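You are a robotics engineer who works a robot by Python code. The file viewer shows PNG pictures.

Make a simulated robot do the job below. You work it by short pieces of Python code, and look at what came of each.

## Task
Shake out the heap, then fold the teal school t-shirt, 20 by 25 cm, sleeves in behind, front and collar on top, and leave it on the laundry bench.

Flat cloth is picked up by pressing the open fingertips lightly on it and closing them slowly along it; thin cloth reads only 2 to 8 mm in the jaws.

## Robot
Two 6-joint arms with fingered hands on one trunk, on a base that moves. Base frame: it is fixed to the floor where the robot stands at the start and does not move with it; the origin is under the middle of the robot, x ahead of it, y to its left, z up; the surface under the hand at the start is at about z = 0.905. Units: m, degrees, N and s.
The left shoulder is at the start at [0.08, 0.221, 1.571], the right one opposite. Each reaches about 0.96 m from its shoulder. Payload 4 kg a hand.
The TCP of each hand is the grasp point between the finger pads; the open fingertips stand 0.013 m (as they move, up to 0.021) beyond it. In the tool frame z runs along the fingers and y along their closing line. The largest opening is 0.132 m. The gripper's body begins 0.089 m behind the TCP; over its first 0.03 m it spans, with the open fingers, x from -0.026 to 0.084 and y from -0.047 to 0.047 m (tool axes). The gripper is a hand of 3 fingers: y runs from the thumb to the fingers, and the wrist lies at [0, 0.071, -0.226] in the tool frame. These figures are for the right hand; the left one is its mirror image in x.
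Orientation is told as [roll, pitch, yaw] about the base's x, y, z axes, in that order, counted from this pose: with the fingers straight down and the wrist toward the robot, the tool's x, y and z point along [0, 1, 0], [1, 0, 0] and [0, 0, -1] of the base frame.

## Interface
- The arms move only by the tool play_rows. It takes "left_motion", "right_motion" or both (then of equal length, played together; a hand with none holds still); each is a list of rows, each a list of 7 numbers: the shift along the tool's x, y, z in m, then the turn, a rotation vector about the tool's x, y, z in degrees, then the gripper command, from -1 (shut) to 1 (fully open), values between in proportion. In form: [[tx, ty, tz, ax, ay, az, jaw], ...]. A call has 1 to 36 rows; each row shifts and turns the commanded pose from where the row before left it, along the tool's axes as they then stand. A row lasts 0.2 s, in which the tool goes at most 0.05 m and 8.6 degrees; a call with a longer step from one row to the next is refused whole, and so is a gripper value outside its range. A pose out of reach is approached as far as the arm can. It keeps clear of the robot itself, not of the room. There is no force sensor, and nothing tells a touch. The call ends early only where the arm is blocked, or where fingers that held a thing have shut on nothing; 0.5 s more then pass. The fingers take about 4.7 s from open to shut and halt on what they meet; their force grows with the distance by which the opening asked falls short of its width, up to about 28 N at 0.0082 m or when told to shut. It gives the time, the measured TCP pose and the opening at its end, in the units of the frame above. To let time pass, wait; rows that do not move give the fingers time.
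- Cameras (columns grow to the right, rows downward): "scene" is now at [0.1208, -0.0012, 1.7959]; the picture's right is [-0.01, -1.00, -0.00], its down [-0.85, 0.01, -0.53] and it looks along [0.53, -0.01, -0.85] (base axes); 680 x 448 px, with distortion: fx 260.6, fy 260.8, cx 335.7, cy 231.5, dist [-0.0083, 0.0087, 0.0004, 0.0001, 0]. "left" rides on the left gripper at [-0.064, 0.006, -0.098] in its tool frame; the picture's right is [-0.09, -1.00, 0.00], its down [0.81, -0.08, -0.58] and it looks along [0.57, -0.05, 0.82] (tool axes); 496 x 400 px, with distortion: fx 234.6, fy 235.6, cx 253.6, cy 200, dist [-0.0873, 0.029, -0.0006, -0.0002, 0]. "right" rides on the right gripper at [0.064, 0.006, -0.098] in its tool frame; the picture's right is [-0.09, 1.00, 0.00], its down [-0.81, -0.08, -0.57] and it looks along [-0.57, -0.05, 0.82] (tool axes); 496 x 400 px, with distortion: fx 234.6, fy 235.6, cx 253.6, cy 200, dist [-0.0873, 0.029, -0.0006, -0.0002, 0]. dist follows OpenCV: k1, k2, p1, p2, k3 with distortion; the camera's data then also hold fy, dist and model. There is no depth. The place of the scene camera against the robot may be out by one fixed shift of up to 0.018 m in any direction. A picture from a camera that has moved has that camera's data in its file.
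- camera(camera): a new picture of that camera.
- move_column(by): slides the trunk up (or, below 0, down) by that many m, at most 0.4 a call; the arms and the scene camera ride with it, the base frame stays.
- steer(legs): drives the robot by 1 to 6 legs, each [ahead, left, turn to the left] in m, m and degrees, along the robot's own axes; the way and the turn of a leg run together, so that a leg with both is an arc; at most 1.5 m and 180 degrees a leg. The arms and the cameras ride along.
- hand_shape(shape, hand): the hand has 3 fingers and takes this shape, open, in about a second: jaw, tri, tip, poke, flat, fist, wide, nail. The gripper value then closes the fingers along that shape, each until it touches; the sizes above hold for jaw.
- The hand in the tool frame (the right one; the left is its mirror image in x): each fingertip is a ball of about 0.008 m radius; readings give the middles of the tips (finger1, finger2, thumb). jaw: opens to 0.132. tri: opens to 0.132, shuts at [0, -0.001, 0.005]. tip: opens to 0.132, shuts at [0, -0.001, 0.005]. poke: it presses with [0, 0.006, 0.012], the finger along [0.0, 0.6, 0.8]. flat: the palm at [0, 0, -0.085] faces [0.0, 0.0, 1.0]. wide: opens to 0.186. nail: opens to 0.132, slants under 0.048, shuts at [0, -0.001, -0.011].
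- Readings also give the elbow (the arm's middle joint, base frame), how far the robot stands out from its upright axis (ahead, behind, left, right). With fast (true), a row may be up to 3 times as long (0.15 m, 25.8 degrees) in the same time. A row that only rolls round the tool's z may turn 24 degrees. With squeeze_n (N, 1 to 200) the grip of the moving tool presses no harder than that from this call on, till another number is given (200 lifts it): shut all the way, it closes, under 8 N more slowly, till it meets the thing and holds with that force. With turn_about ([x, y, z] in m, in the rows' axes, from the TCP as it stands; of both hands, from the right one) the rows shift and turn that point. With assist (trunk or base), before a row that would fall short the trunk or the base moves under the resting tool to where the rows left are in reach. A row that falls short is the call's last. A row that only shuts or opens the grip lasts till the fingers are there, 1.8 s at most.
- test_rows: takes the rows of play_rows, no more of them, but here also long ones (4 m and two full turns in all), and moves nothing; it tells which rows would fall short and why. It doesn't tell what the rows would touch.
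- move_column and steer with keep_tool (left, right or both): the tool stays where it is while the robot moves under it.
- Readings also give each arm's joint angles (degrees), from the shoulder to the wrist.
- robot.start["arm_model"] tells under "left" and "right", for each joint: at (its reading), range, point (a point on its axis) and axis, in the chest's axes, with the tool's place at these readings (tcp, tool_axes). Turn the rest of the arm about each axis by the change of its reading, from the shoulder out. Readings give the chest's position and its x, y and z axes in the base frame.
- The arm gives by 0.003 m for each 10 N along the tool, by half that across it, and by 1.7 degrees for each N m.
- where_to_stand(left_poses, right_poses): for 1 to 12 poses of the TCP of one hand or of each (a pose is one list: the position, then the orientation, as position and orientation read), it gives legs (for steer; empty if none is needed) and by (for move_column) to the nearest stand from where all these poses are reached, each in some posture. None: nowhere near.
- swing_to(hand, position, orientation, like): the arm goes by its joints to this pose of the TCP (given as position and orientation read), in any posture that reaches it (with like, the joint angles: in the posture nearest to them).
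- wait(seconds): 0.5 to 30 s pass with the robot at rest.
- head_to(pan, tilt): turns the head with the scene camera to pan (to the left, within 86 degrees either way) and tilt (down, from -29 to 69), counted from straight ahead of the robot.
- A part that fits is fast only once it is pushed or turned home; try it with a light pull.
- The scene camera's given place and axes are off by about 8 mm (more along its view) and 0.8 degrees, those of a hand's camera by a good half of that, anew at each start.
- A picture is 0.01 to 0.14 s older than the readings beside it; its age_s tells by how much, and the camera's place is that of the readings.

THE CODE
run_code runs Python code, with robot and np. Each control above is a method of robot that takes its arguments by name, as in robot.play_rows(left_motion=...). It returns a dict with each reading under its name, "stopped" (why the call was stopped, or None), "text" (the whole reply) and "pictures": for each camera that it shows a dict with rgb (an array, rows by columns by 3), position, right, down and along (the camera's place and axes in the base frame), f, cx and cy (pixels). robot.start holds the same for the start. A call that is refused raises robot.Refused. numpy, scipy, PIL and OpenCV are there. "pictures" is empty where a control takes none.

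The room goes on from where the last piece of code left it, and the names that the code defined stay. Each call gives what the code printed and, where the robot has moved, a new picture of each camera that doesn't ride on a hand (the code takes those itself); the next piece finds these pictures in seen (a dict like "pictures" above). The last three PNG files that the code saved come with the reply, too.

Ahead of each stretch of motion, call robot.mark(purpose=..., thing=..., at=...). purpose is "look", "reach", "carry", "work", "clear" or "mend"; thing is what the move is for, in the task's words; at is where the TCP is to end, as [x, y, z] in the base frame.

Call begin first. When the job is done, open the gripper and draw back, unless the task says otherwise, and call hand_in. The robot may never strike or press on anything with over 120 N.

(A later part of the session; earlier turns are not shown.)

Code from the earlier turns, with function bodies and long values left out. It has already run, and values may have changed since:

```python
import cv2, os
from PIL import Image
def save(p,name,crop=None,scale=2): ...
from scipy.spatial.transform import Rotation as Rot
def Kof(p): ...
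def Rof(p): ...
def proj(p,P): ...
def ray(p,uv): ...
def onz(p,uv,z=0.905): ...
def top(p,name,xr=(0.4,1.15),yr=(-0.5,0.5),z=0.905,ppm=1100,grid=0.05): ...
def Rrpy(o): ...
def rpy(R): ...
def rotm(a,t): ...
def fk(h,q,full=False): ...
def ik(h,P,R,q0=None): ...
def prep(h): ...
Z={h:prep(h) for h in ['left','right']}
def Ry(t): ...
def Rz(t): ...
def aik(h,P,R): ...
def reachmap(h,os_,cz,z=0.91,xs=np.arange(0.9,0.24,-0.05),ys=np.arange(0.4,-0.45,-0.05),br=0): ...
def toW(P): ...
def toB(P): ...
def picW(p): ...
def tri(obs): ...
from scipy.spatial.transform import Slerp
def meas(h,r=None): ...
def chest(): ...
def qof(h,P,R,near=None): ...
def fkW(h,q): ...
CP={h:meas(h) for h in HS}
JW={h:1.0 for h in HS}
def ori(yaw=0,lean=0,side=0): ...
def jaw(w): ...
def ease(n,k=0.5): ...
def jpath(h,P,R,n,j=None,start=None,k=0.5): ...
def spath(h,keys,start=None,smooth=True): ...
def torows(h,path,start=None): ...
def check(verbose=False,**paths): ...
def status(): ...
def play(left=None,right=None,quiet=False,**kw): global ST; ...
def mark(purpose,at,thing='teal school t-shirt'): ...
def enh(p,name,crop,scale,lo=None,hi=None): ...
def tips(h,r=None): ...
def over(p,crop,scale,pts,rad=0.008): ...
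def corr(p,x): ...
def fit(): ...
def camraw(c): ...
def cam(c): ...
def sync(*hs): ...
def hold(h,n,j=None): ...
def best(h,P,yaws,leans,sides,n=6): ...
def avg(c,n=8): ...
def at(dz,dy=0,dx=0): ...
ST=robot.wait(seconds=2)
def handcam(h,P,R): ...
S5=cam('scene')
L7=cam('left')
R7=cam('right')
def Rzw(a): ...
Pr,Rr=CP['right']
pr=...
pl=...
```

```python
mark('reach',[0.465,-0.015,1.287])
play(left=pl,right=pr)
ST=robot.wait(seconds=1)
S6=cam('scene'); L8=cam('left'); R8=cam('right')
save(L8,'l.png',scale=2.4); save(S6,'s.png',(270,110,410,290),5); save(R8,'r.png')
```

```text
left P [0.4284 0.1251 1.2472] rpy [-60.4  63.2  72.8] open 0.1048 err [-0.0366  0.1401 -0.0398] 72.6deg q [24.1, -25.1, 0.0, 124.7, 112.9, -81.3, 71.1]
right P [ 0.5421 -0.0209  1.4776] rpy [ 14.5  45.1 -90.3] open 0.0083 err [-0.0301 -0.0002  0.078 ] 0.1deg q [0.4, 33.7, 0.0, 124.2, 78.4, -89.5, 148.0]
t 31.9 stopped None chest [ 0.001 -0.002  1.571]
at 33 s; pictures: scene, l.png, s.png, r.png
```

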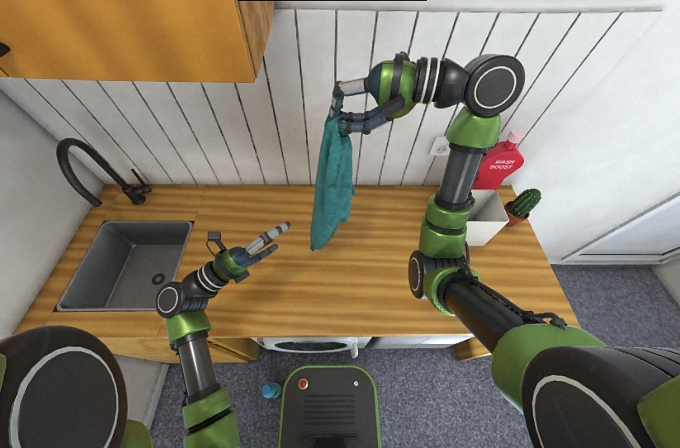

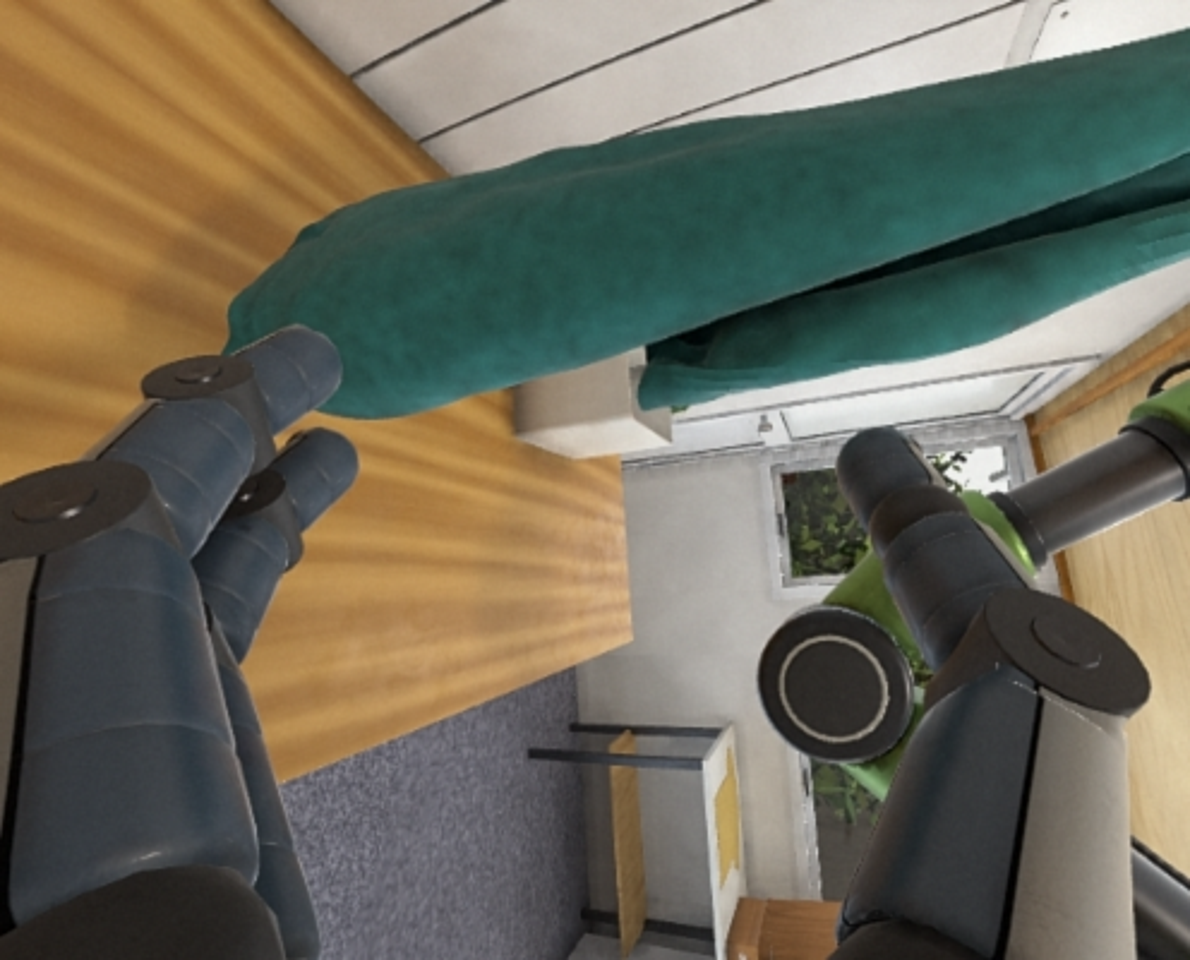

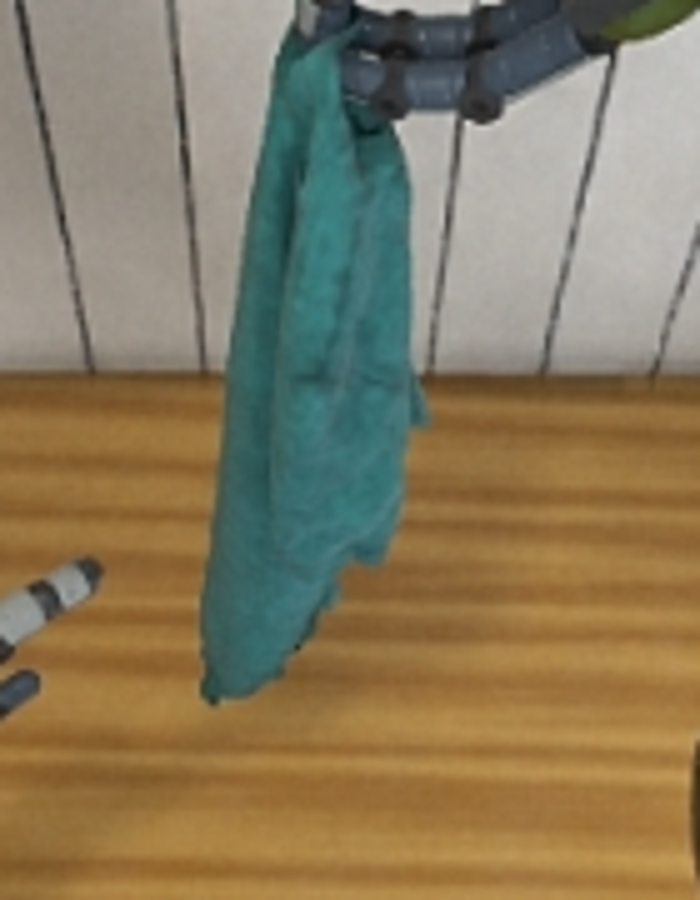

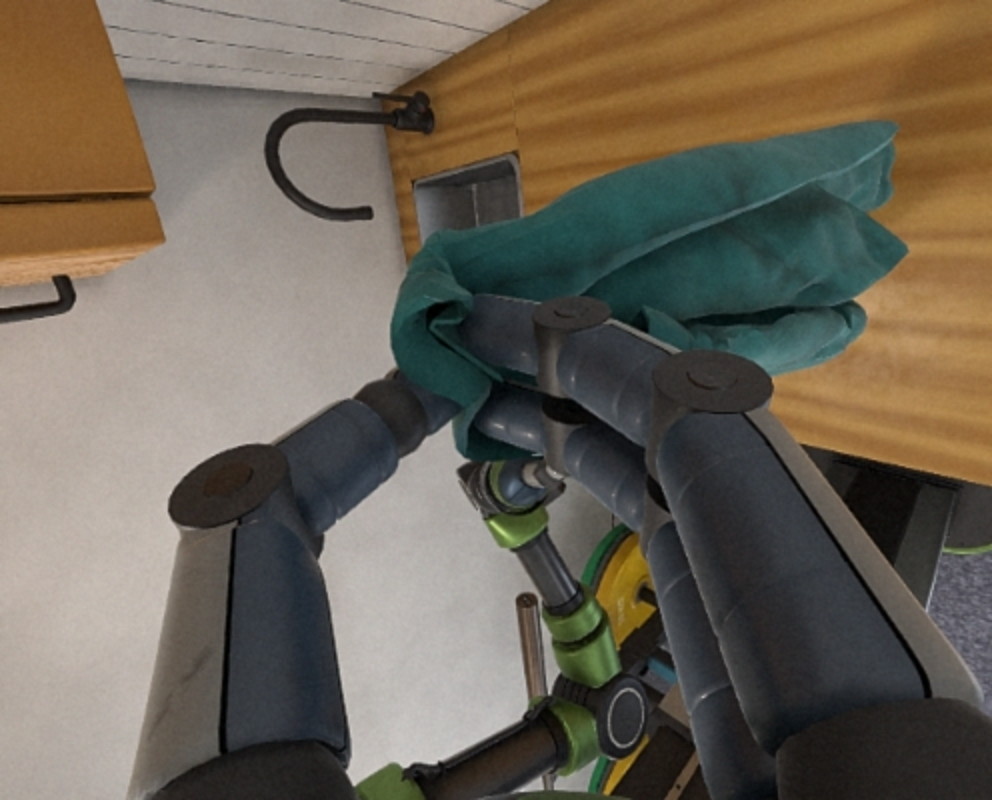

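```python
sync()
def test(left=None,right=None,show=True):
    paths={h:p for h,p in (('left',left),('right',right)) if p}
    n=max(len(p) for p in paths.values())
    for h in paths: paths[h]=paths[h]+[paths[h][-1]]*(n-len(paths[h]))
    r=robot.test_rows(**{h+'_motion':torows(h,p) for h,p in paths.items()})
    if show: print(r['text'])
    return r
r=test(left=pl[3:],right=pr[3:]); print({k:v for k,v in r.items() if k!='text'})
print(ST['left_elbow'],toW(ST['left_elbow']))
```

```text
left hand would fall short: row 1, 2, 3, 4, 5, 6, 7, 8, 9, 10, 11, 12 (row 1: the arm would meet the robot's body; short by 0.005 m and 2.0 degrees; another posture of the arm reaches the last pose; with assist the robot looks for a place from which the rows are in reach)
left fingertips at the last pose, as now bent (base frame): [[0.726, -0.067, 1.298], [0.724, -0.066, 1.274], [0.697, -0.184, 1.286]]
right fingertips at the last pose, as now bent (base frame): [[0.823, -0.152, 1.406], [0.801, -0.143, 1.402], [0.814, -0.14, 1.412]]
{'stopped': None, 'left hand would fall short': "row 1, 2, 3, 4, 5, 6, 7, 8, 9, 10, 11, 12 (row 1: the arm would meet the robot's body; short by 0.005 m and 2.0 degrees; another posture of the arm reaches the last pose; with assist the robot looks for a place from which the rows are in reach)", 'left fingertips at the last pose, as now bent (base frame)': [[0.726, -0.067, 1.298], [0.724, -0.066, 1.274], [0.697, -0.184, 1.286]], 'right fingertips at the last pose, as now bent (base frame)': [[0.823, -0.152, 1.406], [0.801, -0.143, 1.402], [0.814, -0.14, 1.412]], 'pictures': {}}
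[0.259, 0.166, 1.216] [-0.0362  0.168   1.216 ]
at 34 s; pictures: scene
```

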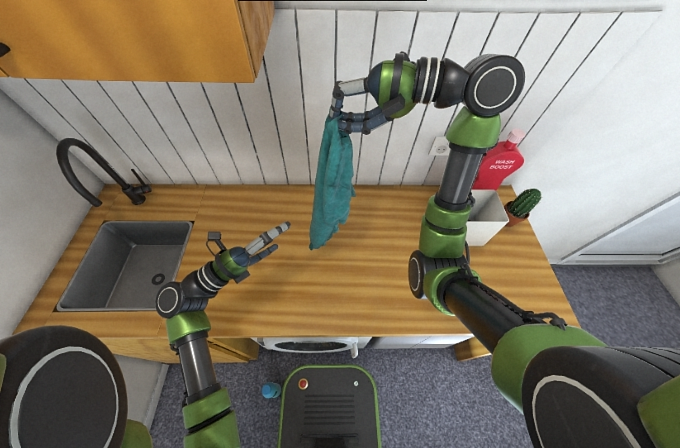

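```python
def play(left=None,right=None,quiet=False,force=False,**kw):
    global ST
    paths={h:p for h,p in (('left',left),('right',right)) if p}
    n=max(len(p) for p in paths.values())
    for h in paths: paths[h]=paths[h]+[paths[h][-1]]*(n-len(paths[h]))
    if not force:
        t=test(show=False,**paths)
        if 'fall short' in t['text'] and 'would fall short: row' in t['text']:
            print(t['text']); raise RuntimeError('would fall short')
    ST=robot.play_rows(**{h+'_motion':torows(h,p) for h,p in paths.items()},**kw)
    bad=bool(ST['stopped'])
    for h,p in paths.items():
        JW[h]=p[-1][2]; CP[h]=p[-1][:2]
        if np.linalg.norm(meas(h)[0]-p[-1][0])>0.012: bad=True
    if not quiet: status()
    if bad:
        print(ST['text']); sync(); raise RuntimeError('ended early')
    return ST
Pr,Rr=CP['right']; G=np.array([0.60,-0.02,1.40])
pr=spath('right',[(2,Pr+(G-Pr)*0.06,None,None),(8,Pr+(G-Pr)*0.94,None,None),(2,G,None,None),(2,None,None,None)])
pl=jpath('left',[0.49,-0.015,1.287],ori(90,85),14,j=jaw(0.085),k=0.3)
check(True,left=pl); check(right=pr); test(left=pl,right=pr)
```

```text
[0.435 0.112 1.228] [-52.  60.  80.] [ 20. -24.   0. 124. 107. -78.  72.] 22
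[0.441 0.101 1.207] [-46.  55.  86.] [ 16. -24.   0. 125. 100. -75.  73.] 22
[0.447 0.09  1.187] [-41.  49.  89.] [ 12. -23.   0. 125.  92. -71.  75.] 21
[0.453 0.082 1.169] [-39.  42.  92.] [  7. -23.   0. 126.  84. -67.  76.] 21
[0.46  0.076 1.156] [-39.  35.  93.] [  2. -22.   0. 126.  75. -63.  78.] 20
[0.468 0.072 1.148] [-41.  29.  93.] [ -3. -22.   0. 127.  66. -59.  80.] 20
[0.477 0.067 1.147] [-44.  22.  93.] [ -8. -21.   0. 128.  57. -54.  82.] 19
[0.486 0.061 1.154] [-49.  17.  93.] [-14. -21.   0. 128.  48. -50.  83.] 18
[0.494 0.054 1.167] [-54.  12.  93.] [-19. -20.   0. 129.  38. -45.  85.] 18
[0.499 0.043 1.187] [-61.   8.  93.] [-24. -20.   0. 129.  30. -41.  87.] 17
[0.502 0.03  1.211] [-67.   5.  92.] [-29. -19.   0. 130.  21. -37.  89.] 16
[0.501 0.015 1.237] [-73.   3.  91.] [-33. -19.   0. 131.  14. -33.  90.] 16
[ 0.497 -0.     1.263] [-80.   1.  91.] [-37. -18.   0. 131.   7. -30.  91.] 15
[ 0.49  -0.015  1.287] [-85.  -0.  90.] [-41. -18.   0. 132.  -0. -28.  94.] 15
left n 14 step 0.031 turn 7.2 dq 9 zmin 1.147 margins [22, 22, 21, 21, 20, 20, 19, 18, 18, 17, 16, 16, 15, 15] q end [-41. -18.   0. 132.  -0. -28.  94.]
right n 14 step 0.014 turn 0.0 dq 2 zmin 1.400 margins [24, 24, 25, 26, 27, 27, 28, 28, 28, 29, 29, 29, 29, 29] q end [  0.  30.   0. 110.  79. -86. 131.]
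every row is in reach
left fingertips at the last pose, as now bent (base frame): [[0.75, -0.072, 1.298], [0.748, -0.072, 1.274], [0.721, -0.19, 1.286]]
right fingertips at the last pose, as now bent (base frame): [[0.85, -0.158, 1.406], [0.829, -0.149, 1.402], [0.841, -0.146, 1.412]]
at 34 s; pictures: scene
```

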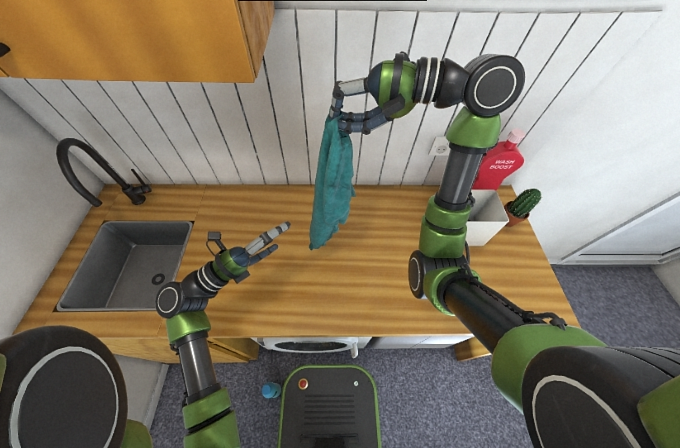

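```python
def mix(Ra,Rb,s): return Slerp([0,1],Rot.from_matrix([Ra,Rb]))(s).as_matrix()
pl=spath('left',[(6,[0.475,0.07,1.262],mix(CP['left'][1],ori(90,85),0.43),jaw(0.085)),(8,[0.49,-0.015,1.287],ori(90,85),None)])
check(left=pl)
mark('reach',[0.49,-0.015,1.287])
play(left=pl,right=pr)
S6=cam('scene'); L8=cam('left'); R8=cam('right')
save(L8,'l.png',scale=2.4); save(S6,'s.png',(270,110,410,290),5); save(R8,'r.png')
```

```text
left n 14 step 0.014 turn 5.2 dq 16 zmin 1.249 margins [21, 19, 18, 16, 15, 14, 13, 12, 12, 12, 12, 13, 14, 15] q end [-41. -18.   0. 132.  -0. -28.  94.]
left hand would fall short: row 1, 2, 3, 4, 5, 6, 7, 8, 9, 10, 11, 12, 13, 14 (row 1: the arm would meet the robot's body; short by 0.012 m and 5.0 degrees; another posture of the arm reaches the last pose; with assist the robot looks for a place from which the rows are in reach)
left fingertips at the last pose, as now bent (base frame): [[0.751, -0.072, 1.298], [0.749, -0.072, 1.274], [0.722, -0.19, 1.286]]
right fingertips at the last pose, as now bent (base frame): [[0.85, -0.158, 1.406], [0.829, -0.149, 1.402], [0.841, -0.146, 1.412]]
Traceback (most recent call last):
  File "code30", line 6, in <module>
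    play(left=pl,right=pr)
    ~~~~^^^^^^^^^^^^^^^^^^
  File "code29", line 10, in play
    print(t['text']); raise RuntimeError('would fall short')
                      ^^^^^^^^^^^^^^^^^^^^^^^^^^^^^^^^^^^^^^
RuntimeError: would fall short
at 34 s; pictures: scene
```

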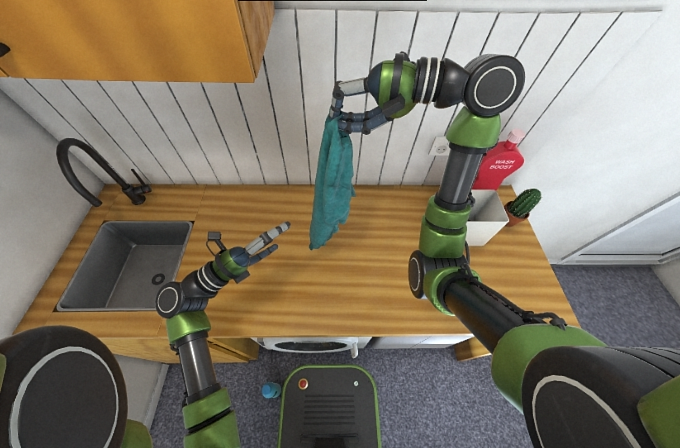

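```python
def wpath(h,P,R,n,j=None,start=None,k=0.3):
    base=jpath(h,P,R,n,j,start,k); Ra=start[1] if start else CP[h][1]; wt=Z[h]['wt']; out=[]
    for (p,r,jj),s in zip(base,ease(n,k)):
        r2=mix(Ra,R,min(s,1)); out.append((p+r@wt-r2@wt,r2,jj))
    return out
pl=wpath('left',[0.49,-0.015,1.287],ori(90,85),14,j=jaw(0.085))
check(True,left=pl)
play(left=pl,right=pr)
S6=cam('scene'); L8=cam('left'); R8=cam('right')
save(L8,'l.png',scale=2.4); save(S6,'s.png',(270,110,410,290),5); save(R8,'r.png')
```

```text
[0.44  0.117 1.244] [-62.  60.  73.] [ 20. -24.   0. 124. 111. -77.  67.] 22
[0.452 0.107 1.243] [-63.  56.  74.] [ 16. -24.   0. 125. 108. -73.  63.] 22
[0.465 0.096 1.242] [-65.  51.  74.] [ 12. -23.   0. 125. 104. -68.  60.] 21
[0.477 0.085 1.241] [-67.  46.  75.] [  7. -23.   0. 126. 100. -63.  56.] 21
[0.488 0.073 1.242] [-68.  41.  76.] [  2. -22.   0. 126.  96. -57.  53.] 20
[0.497 0.06  1.243] [-70.  36.  77.] [ -3. -22.   0. 127.  91. -52.  51.] 20
[0.503 0.048 1.246] [-72.  31.  79.] [ -8. -21.   0. 128.  84. -46.  50.] 19
[0.508 0.036 1.249] [-74.  26.  80.] [-14. -21.   0. 128.  76. -40.  51.] 18
[0.51  0.025 1.254] [-76.  21.  82.] [-19. -20.   0. 129.  67. -35.  54.] 18
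[0.509 0.014 1.26 ] [-78.  16.  83.] [-24. -20.   0. 129.  55. -30.  60.] 17
[0.506 0.005 1.266] [-80.  11.  85.] [-29. -19.   0. 130.  41. -28.  67.] 16
[ 0.502 -0.002  1.273] [-82.   7.  87.] [-33. -19.   0. 131.  26. -26.  77.] 16
[ 0.496 -0.009  1.28 ] [-83.   3.  88.] [-37. -18.   0. 131.  12. -26.  86.] 15
[ 0.49  -0.015  1.287] [-85.  -0.  90.] [-41. -18.   0. 132.  -0. -28.  94.] 15
left n 14 step 0.017 turn 5.9 dq 15 zmin 1.241 margins [22, 22, 21, 21, 20, 20, 19, 18, 18, 17, 16, 16, 15, 15] q end [-41. -18.   0. 132.  -0. -28.  94.]
left P [ 0.4898 -0.0149  1.2866] rpy [-84.8   0.2  90. ] open 0.0853 err [-0.0002  0.0001 -0.0004] 0.3deg q [-41.4, -18.3, 0.0, 132.2, -2.7, -27.7, 95.9]
right P [ 0.6008 -0.0202  1.3998] rpy [ 14.5  45.1 -90.2] open 0.0083 err [ 0.0008 -0.0002 -0.0002] 0.0deg q [0.2, 29.4, 0.0, 111.5, 78.9, -86.0, 131.4]
t 38.1 stopped None chest [ 0.001 -0.002  1.571]
at 38 s; pictures: scene, l.png, s.png, r.png
```

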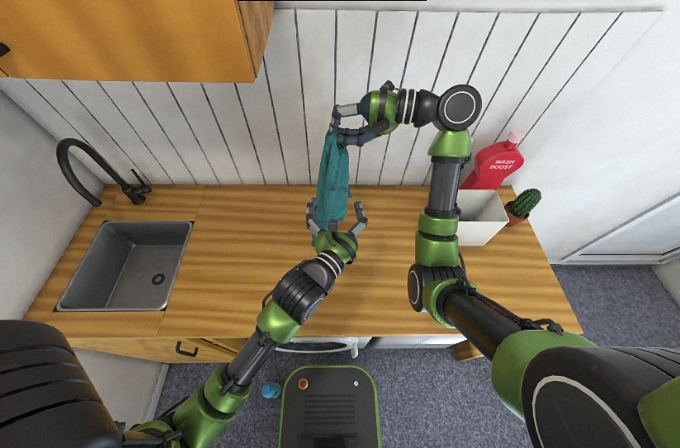

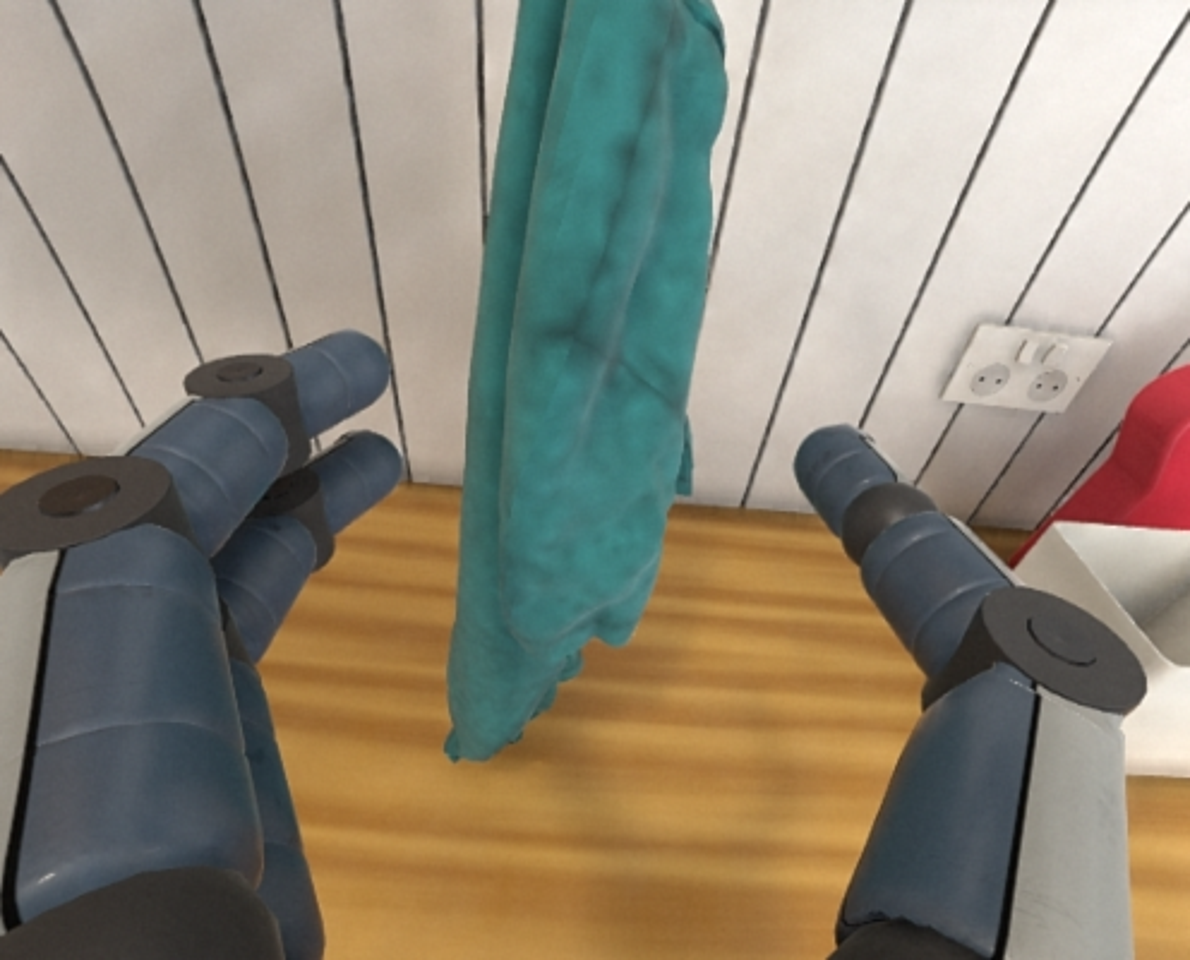

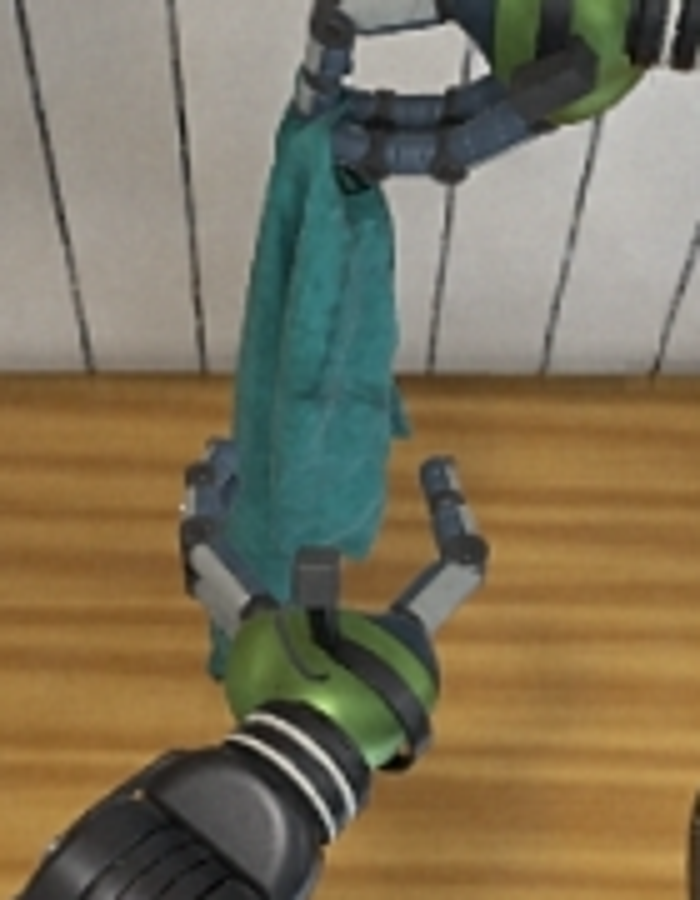

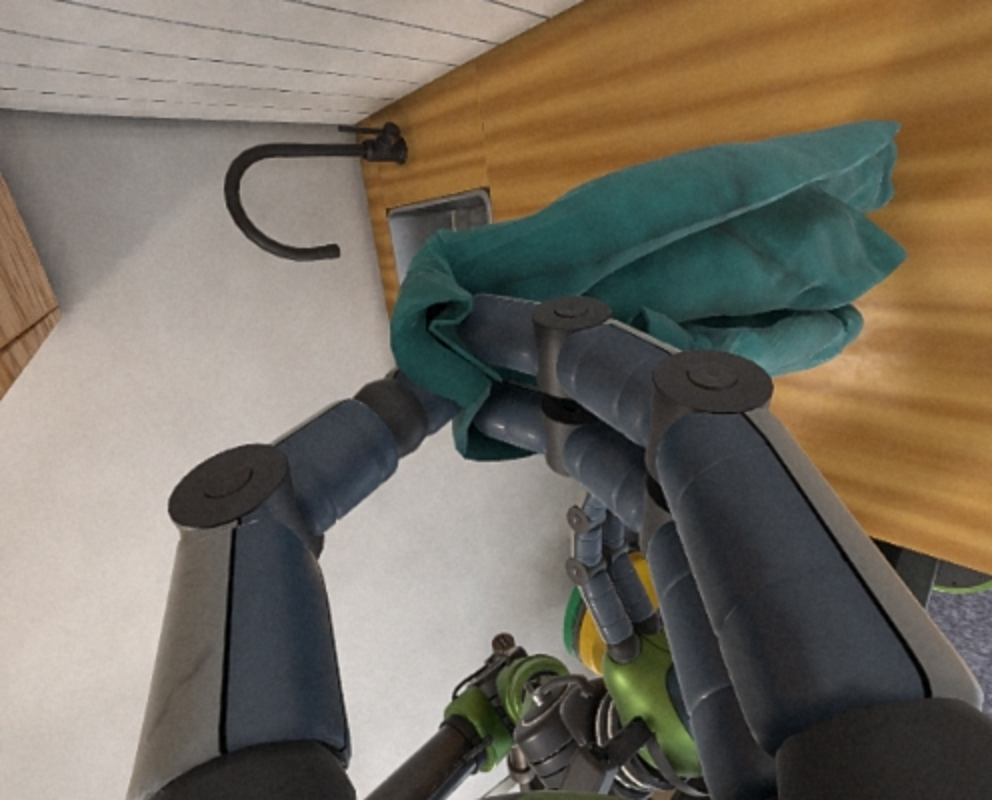

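```python
L8=avg('left',6); S6=avg('scene',4)
def clahe(p,name,crop,scale,clip=4.0):
    a=(p['rgb'] if isinstance(p,dict) else p)[crop[1]:crop[3],crop[0]:crop[2]].astype(np.float32)
    m=a[...,1]>a[...,0]*1.15; g=a[...,1]+a[...,2]
    lo,hi=np.percentile(g[m],[2,99.5]); g=np.clip((g-lo)/(hi-lo),0,1)*255; g[~m]=255
    g=cv2.resize(g,None,fx=scale,fy=scale,interpolation=cv2.INTER_CUBIC).clip(0,255).astype(np.uint8)
    if name: Image.fromarray(g).save(name)
    return g
a=enh(L8,None,(180,0,320,280),4); b=clahe(L8,None,(180,0,320,280),4)
Image.fromarray(np.hstack([a,np.dstack([b]*3)])).save('l.png')
enh(S6,'s.png',(300,125,370,235),9)
print(tri([(L8,(252,148)),(S6,(336.5,188.5))]))
```

```text
(array([ 0.5592, -0.0179,  1.2708]), [0.001, 0.001])
at 38 s; pictures: l.png, s.png
```

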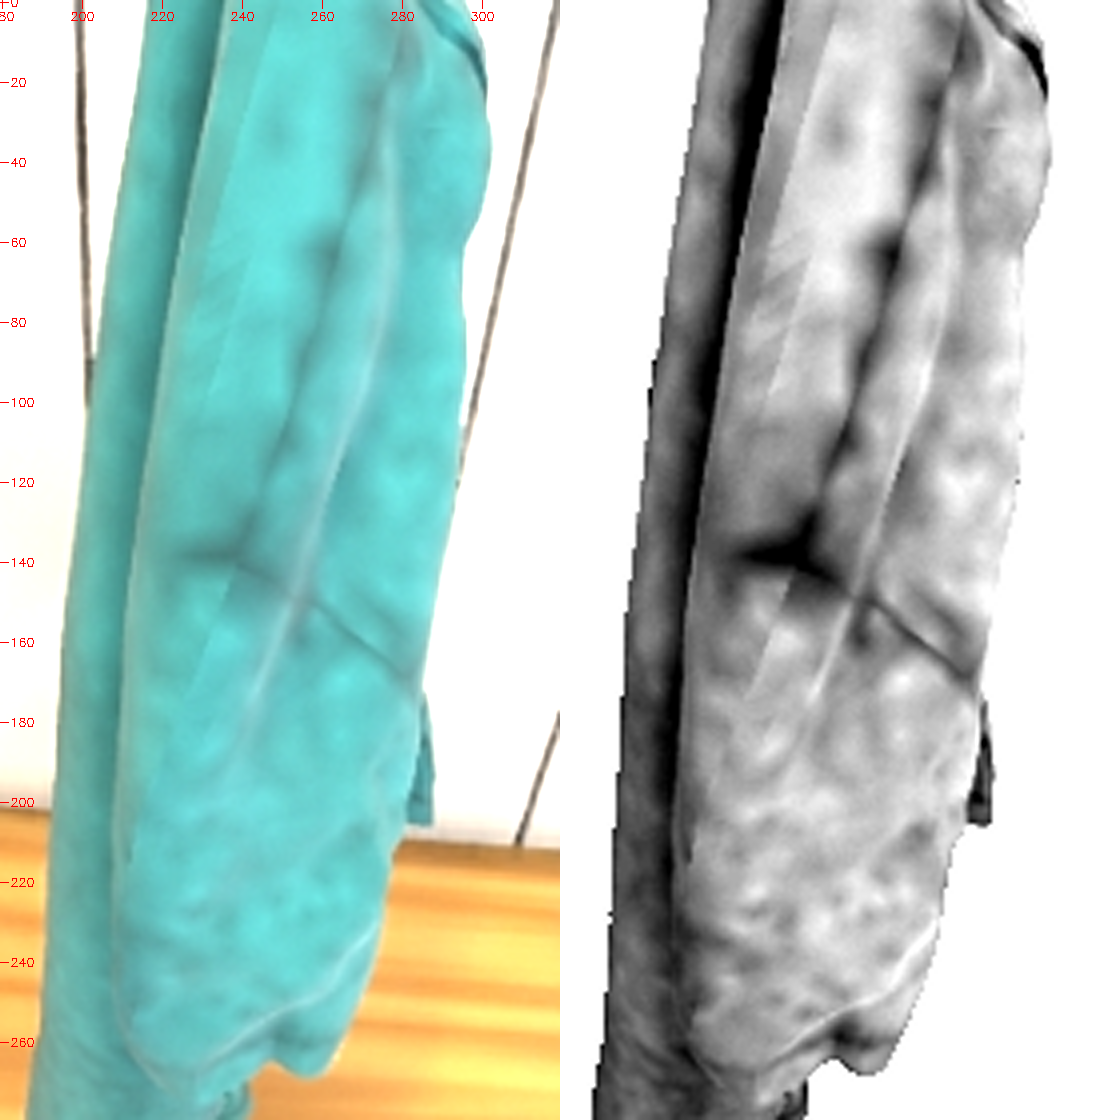

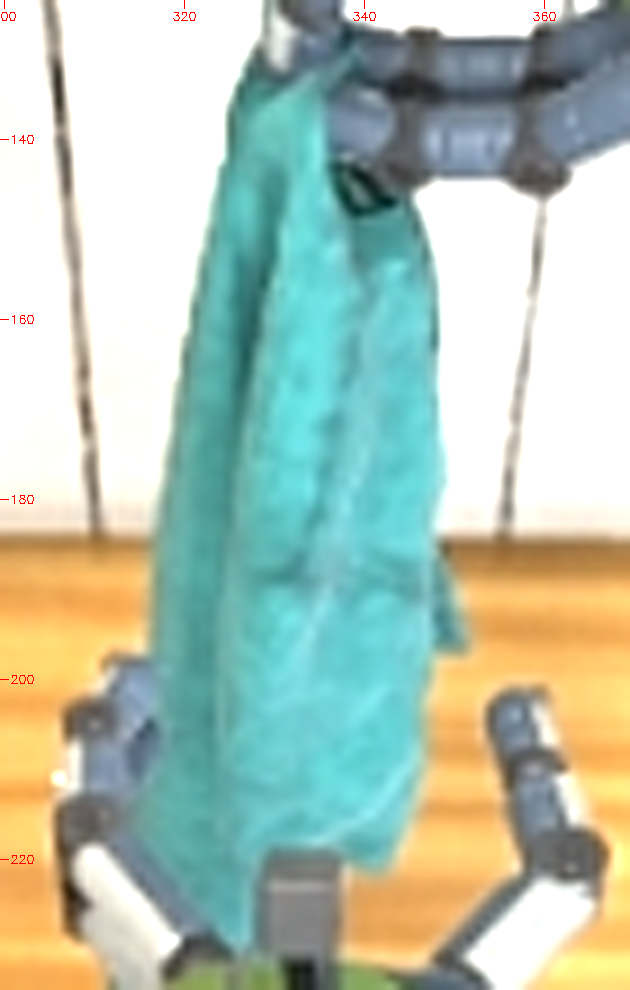

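```python
sync()
pl=spath('left',[(4,[0.535,-0.020,1.280],Rzw(10)@ori(90,85),jaw(0.075)),(3,[0.563,-0.016,1.278],Rzw(13)@ori(90,85),None)])
check(left=pl)
mark('reach',[0.563,-0.016,1.278])
play(left=pl)
L9=cam('left'); R9=cam('right'); S7=cam('scene')
save(L9,'l.png',scale=2); save(R9,'r.png'); save(S7,'s.png',(270,110,410,290),5)
```

```text
left n 7 step 0.013 turn 2.5 dq 6 zmin 1.278 margins [17, 19, 21, 24, 25, 26, 28] q end [-41.  -5.   0. 119. -27. -30. 118.]
left P [ 0.5629 -0.0162  1.2782] rpy [-85.1  -0.3 103.1] open 0.0758 err [-0.0001 -0.0002  0.0002] 0.3deg q [-41.3, -5.7, 0.0, 119.7, -28.3, -31.1, 118.7]
right P [ 0.6011 -0.0199  1.3999] rpy [ 14.5  45.1 -90.3] open 0.0083 err [0.0003 0.0003 0.0001] 0.1deg q [0.2, 29.4, 0.0, 111.6, 78.8, -86.0, 131.5]
t 40.0 stopped None chest [ 0.002 -0.003  1.571]
at 40 s; pictures: scene, l.png, r.png, s.png
```

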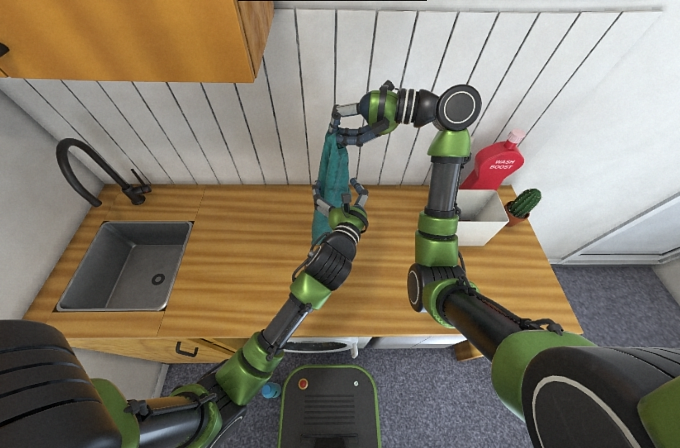

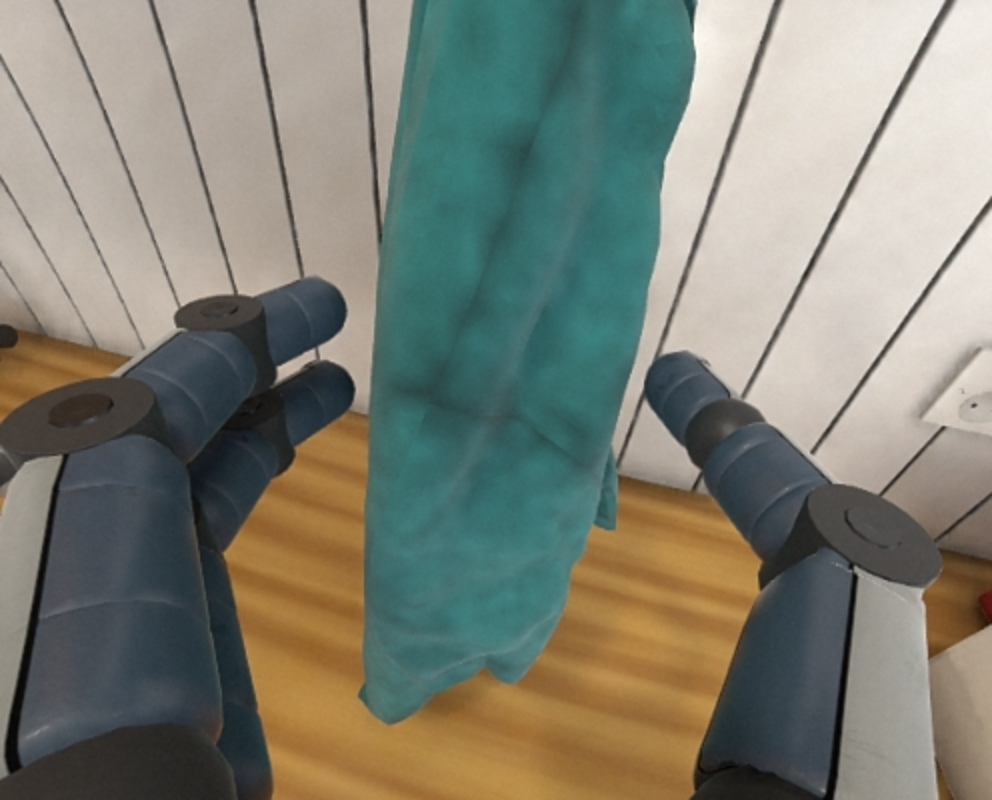

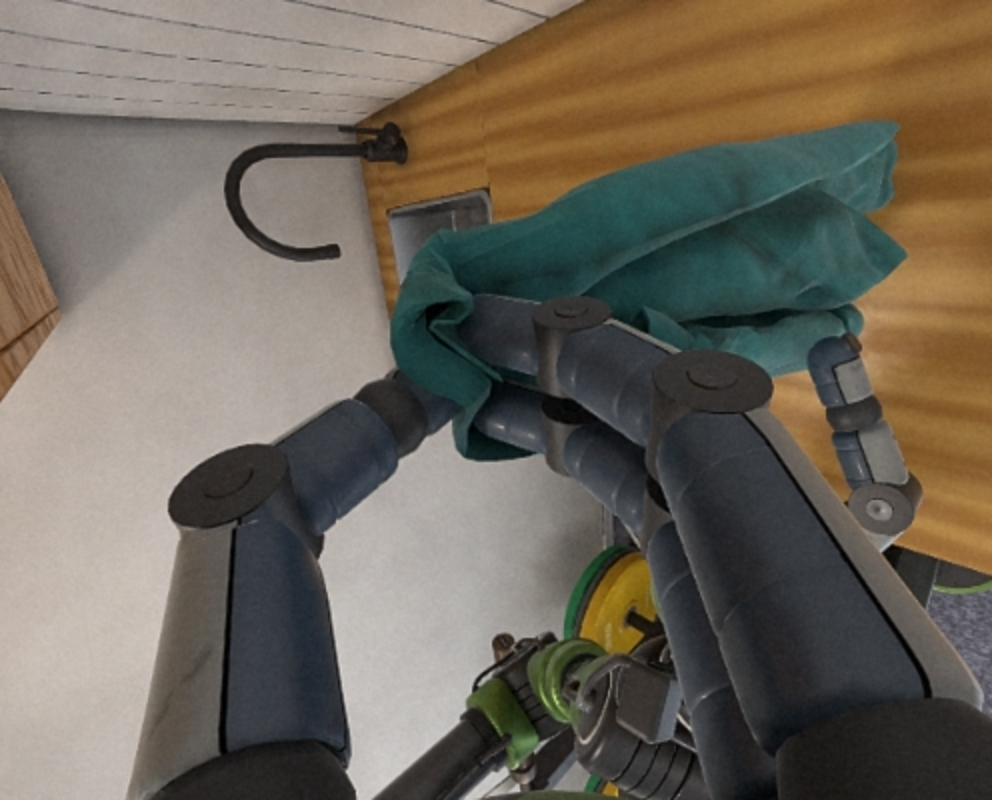

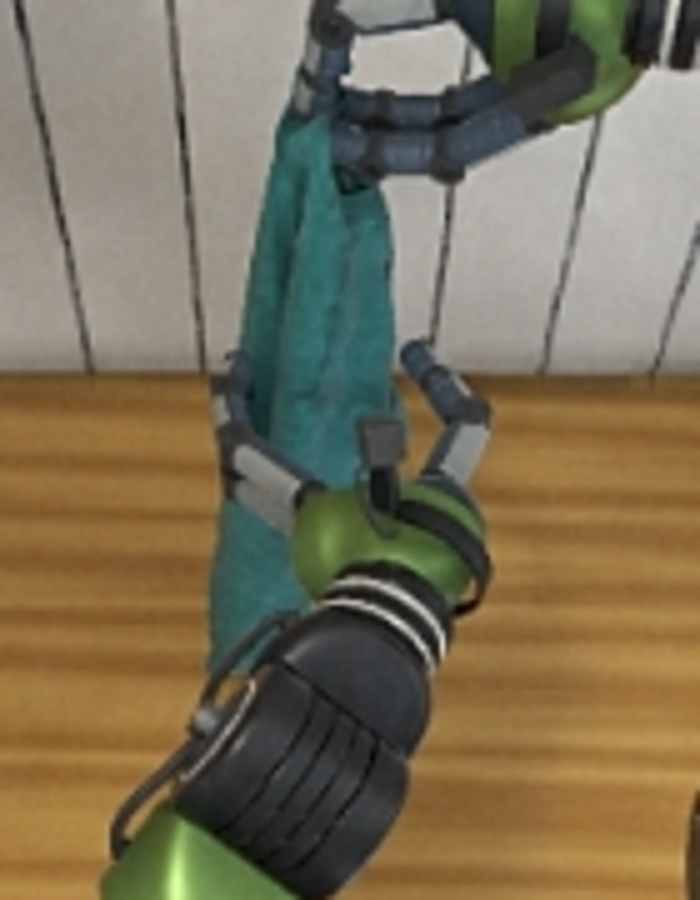

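```python
for a,b in [((255,149),(254,207)),((238,140),(215,200)),((282,171),(296,233)),((258,268),(256,341)),((287,205),(307,264))]:
    X,e=tri([(L8,a),(L9,b)]); P,R=meas('left'); print(X,e,'tool',R.T@(X-P))
print(tips('left'))
```

```text
[ 0.5599 -0.0199  1.2694] [0.0007, 0.0007] tool [ 0.009  -0.0029 -0.003 ]
[ 0.5414 -0.0068  1.2849] [0.0003, 0.0003] tool [-0.005   0.0141 -0.0193]
[ 0.5736 -0.046   1.2436] [0.0002, 0.0002] tool [ 0.034  -0.0316  0.0065]
[ 0.5471 -0.0381  1.1311] [0.0006, 0.0006] tool [ 0.1482 -0.0185 -0.0078]
[ 0.6031 -0.0665  1.1787] [0.0002, 0.0002] tool [ 0.0964 -0.0586  0.0361]
[[ 0.56    0.0294  1.2895]
 [ 0.5573  0.0279  1.2659]
 [ 0.5782 -0.0615  1.2779]]
at 40 s; pictures: none, as the robot has not moved
```

```python
P,R=CP['left']; G=P+R@np.array([0.005,-0.003,0.009])
pl=[(P+(G-P)*0.6,R,jaw(0.07)),(G,R,jaw(0.06)),(G,R,-1),(G,R,-1)]
mark('work',G)
play(left=pl); print(ST['left_fingertips'])
L10=cam('left'); R10=cam('right'); S8=cam('scene')
save(L10,'l.png',scale=2); save(R10,'r.png'); save(S8,'s.png',(270,110,410,290),5)
```

```text
left P [ 0.5723 -0.0172  1.2723] rpy [-85.   -0.2 103. ] open 0.0 err [ 0.0003 -0.0002  0.0001] 0.2deg q [-40.3, -4.8, 0.0, 117.7, -27.4, -29.7, 118.1]
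right P [ 0.6009 -0.0199  1.3999] rpy [ 14.5  45.1 -90.2] open 0.0083 err [0.0001 0.0003 0.0001] 0.0deg q [0.2, 29.4, 0.0, 111.6, 78.8, -86.0, 131.5]
t 43.9 stopped None chest [ 0.002 -0.003  1.571]
[[-0.0131, 0.0086, 0.0061], [0.0114, 0.0083, 0.0061], [-0.0005, -0.0073, 0.0046]]
at 44 s; pictures: scene, l.png, r.png, s.png
```

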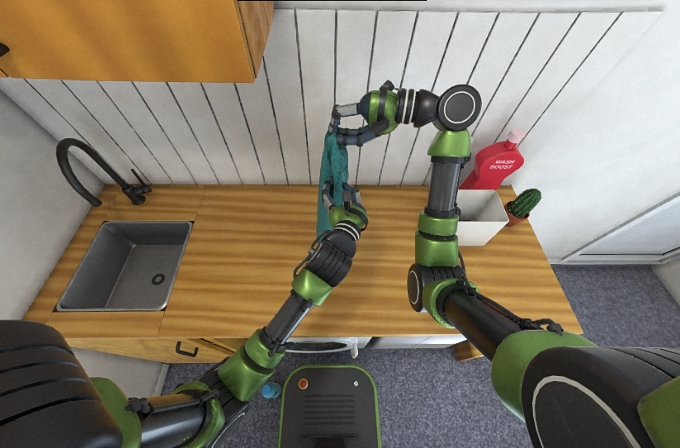

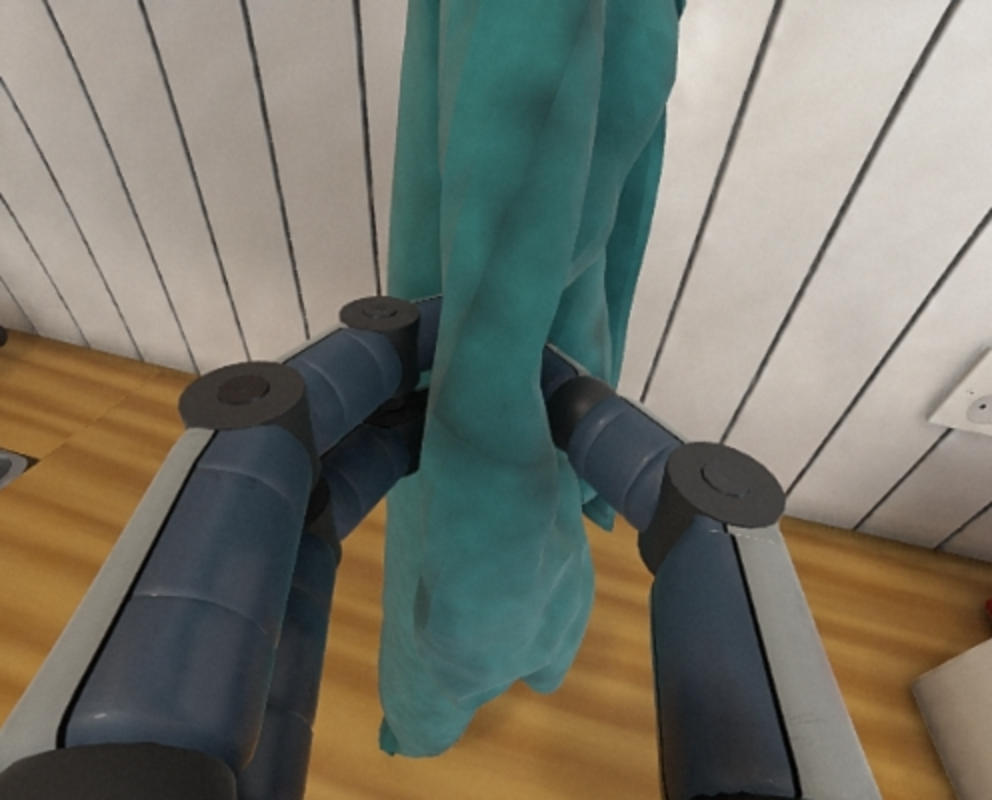

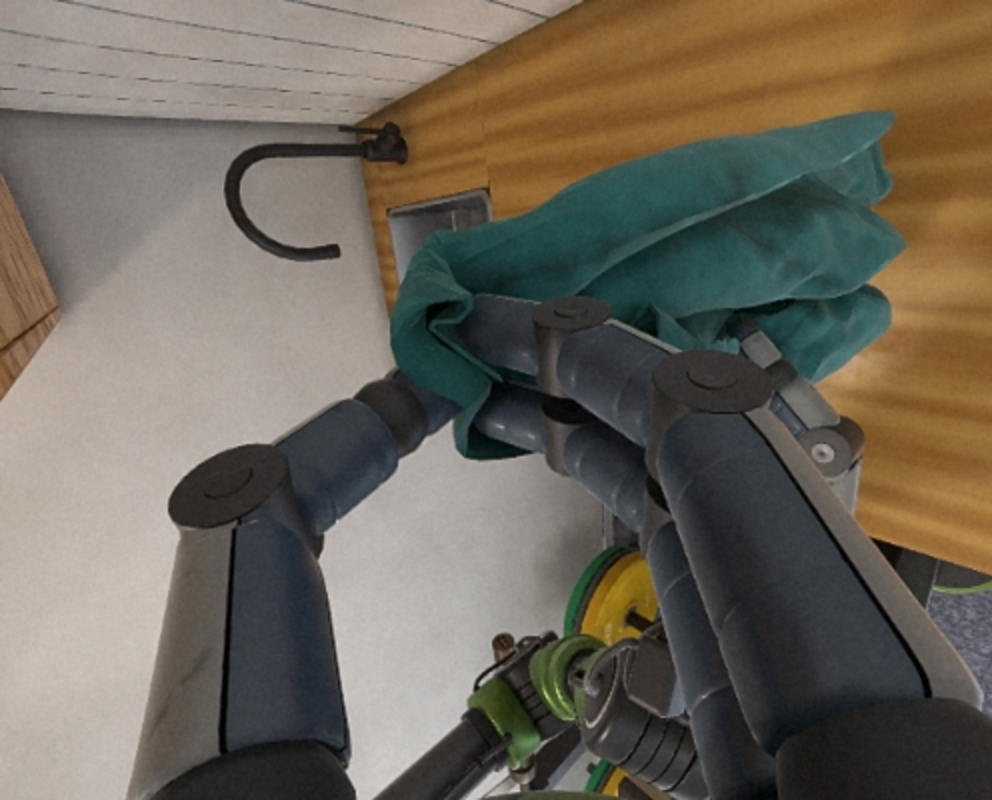

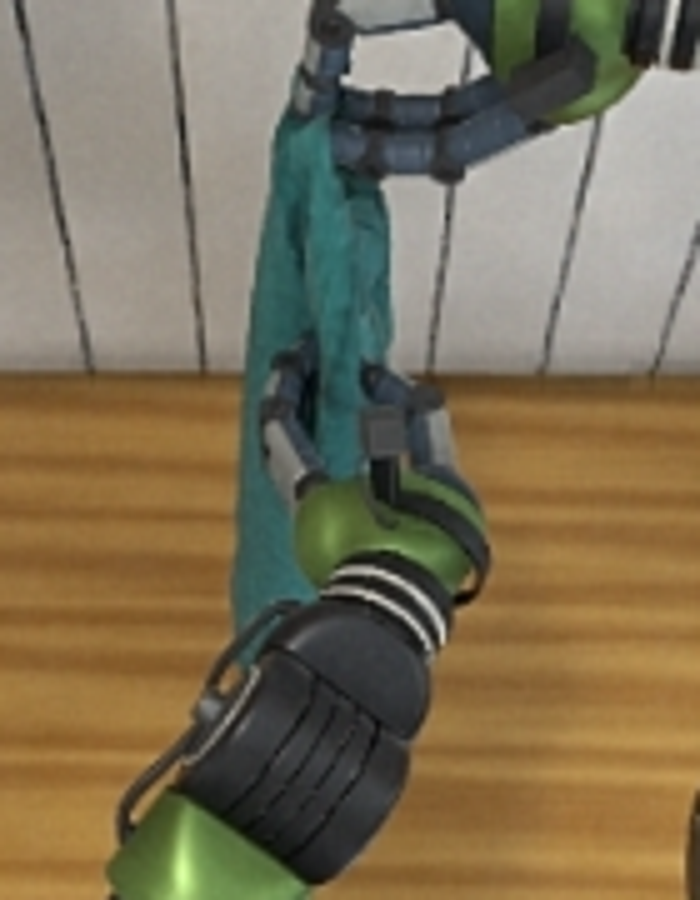

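```python
ST=robot.wait(seconds=0.6); print(ST['text'])
L10=cam('left'); enh(L10,'l.png',(150,100,340,280),6); R10=cam('right'); enh(R10,'r.png',(300,110,470,250),7)
```

```text
t: 44.9
left_position: [0.8108, -0.1503, 1.2723]
left_orientation: [-85.0, -0.2, 90.1]
left_opening: 0.0
left_shape: jaw
left_fingertips: [[-0.0131, 0.0086, 0.0061], [0.0114, 0.0083, 0.0061], [-0.0005, -0.0073, 0.0046]]
left_joint angles: [-40.3, -4.8, 0.0, 117.7, -27.4, -29.7, 118.1]
left_elbow: [0.385, 0.185, 1.195]
right_position: [0.8381, -0.1593, 1.3999]
right_orientation: [14.5, 45.1, -103.1]
right_opening: 0.0083
right_shape: jaw
right_fingertips: [[0.0127, -0.0065, 0.0014], [-0.0113, -0.0067, 0.0012], [0.0013, -0.0168, 0.0013]]
right_joint angles: [0.2, 29.4, 0.0, 111.6, 78.8, -86.0, 131.5]
right_elbow: [0.495, -0.289, 1.263]
trunk travel left (down, up): [-0.824, 0.016]
robot x, y, heading: [0.2568, -0.0058, -12.9]
stands out: [0.66, 0.29, 0.32, 0.29]
chest position: [0.2577, -0.0087, 1.5713]
chest axes: [[0.975, -0.2223, -0.0023], [0.2223, 0.975, 0.0003], [0.0022, -0.0008, 1.0]]
head pan, tilt: [-0.6, 57.9]
at 45 s; pictures: scene, l.png, r.png
```

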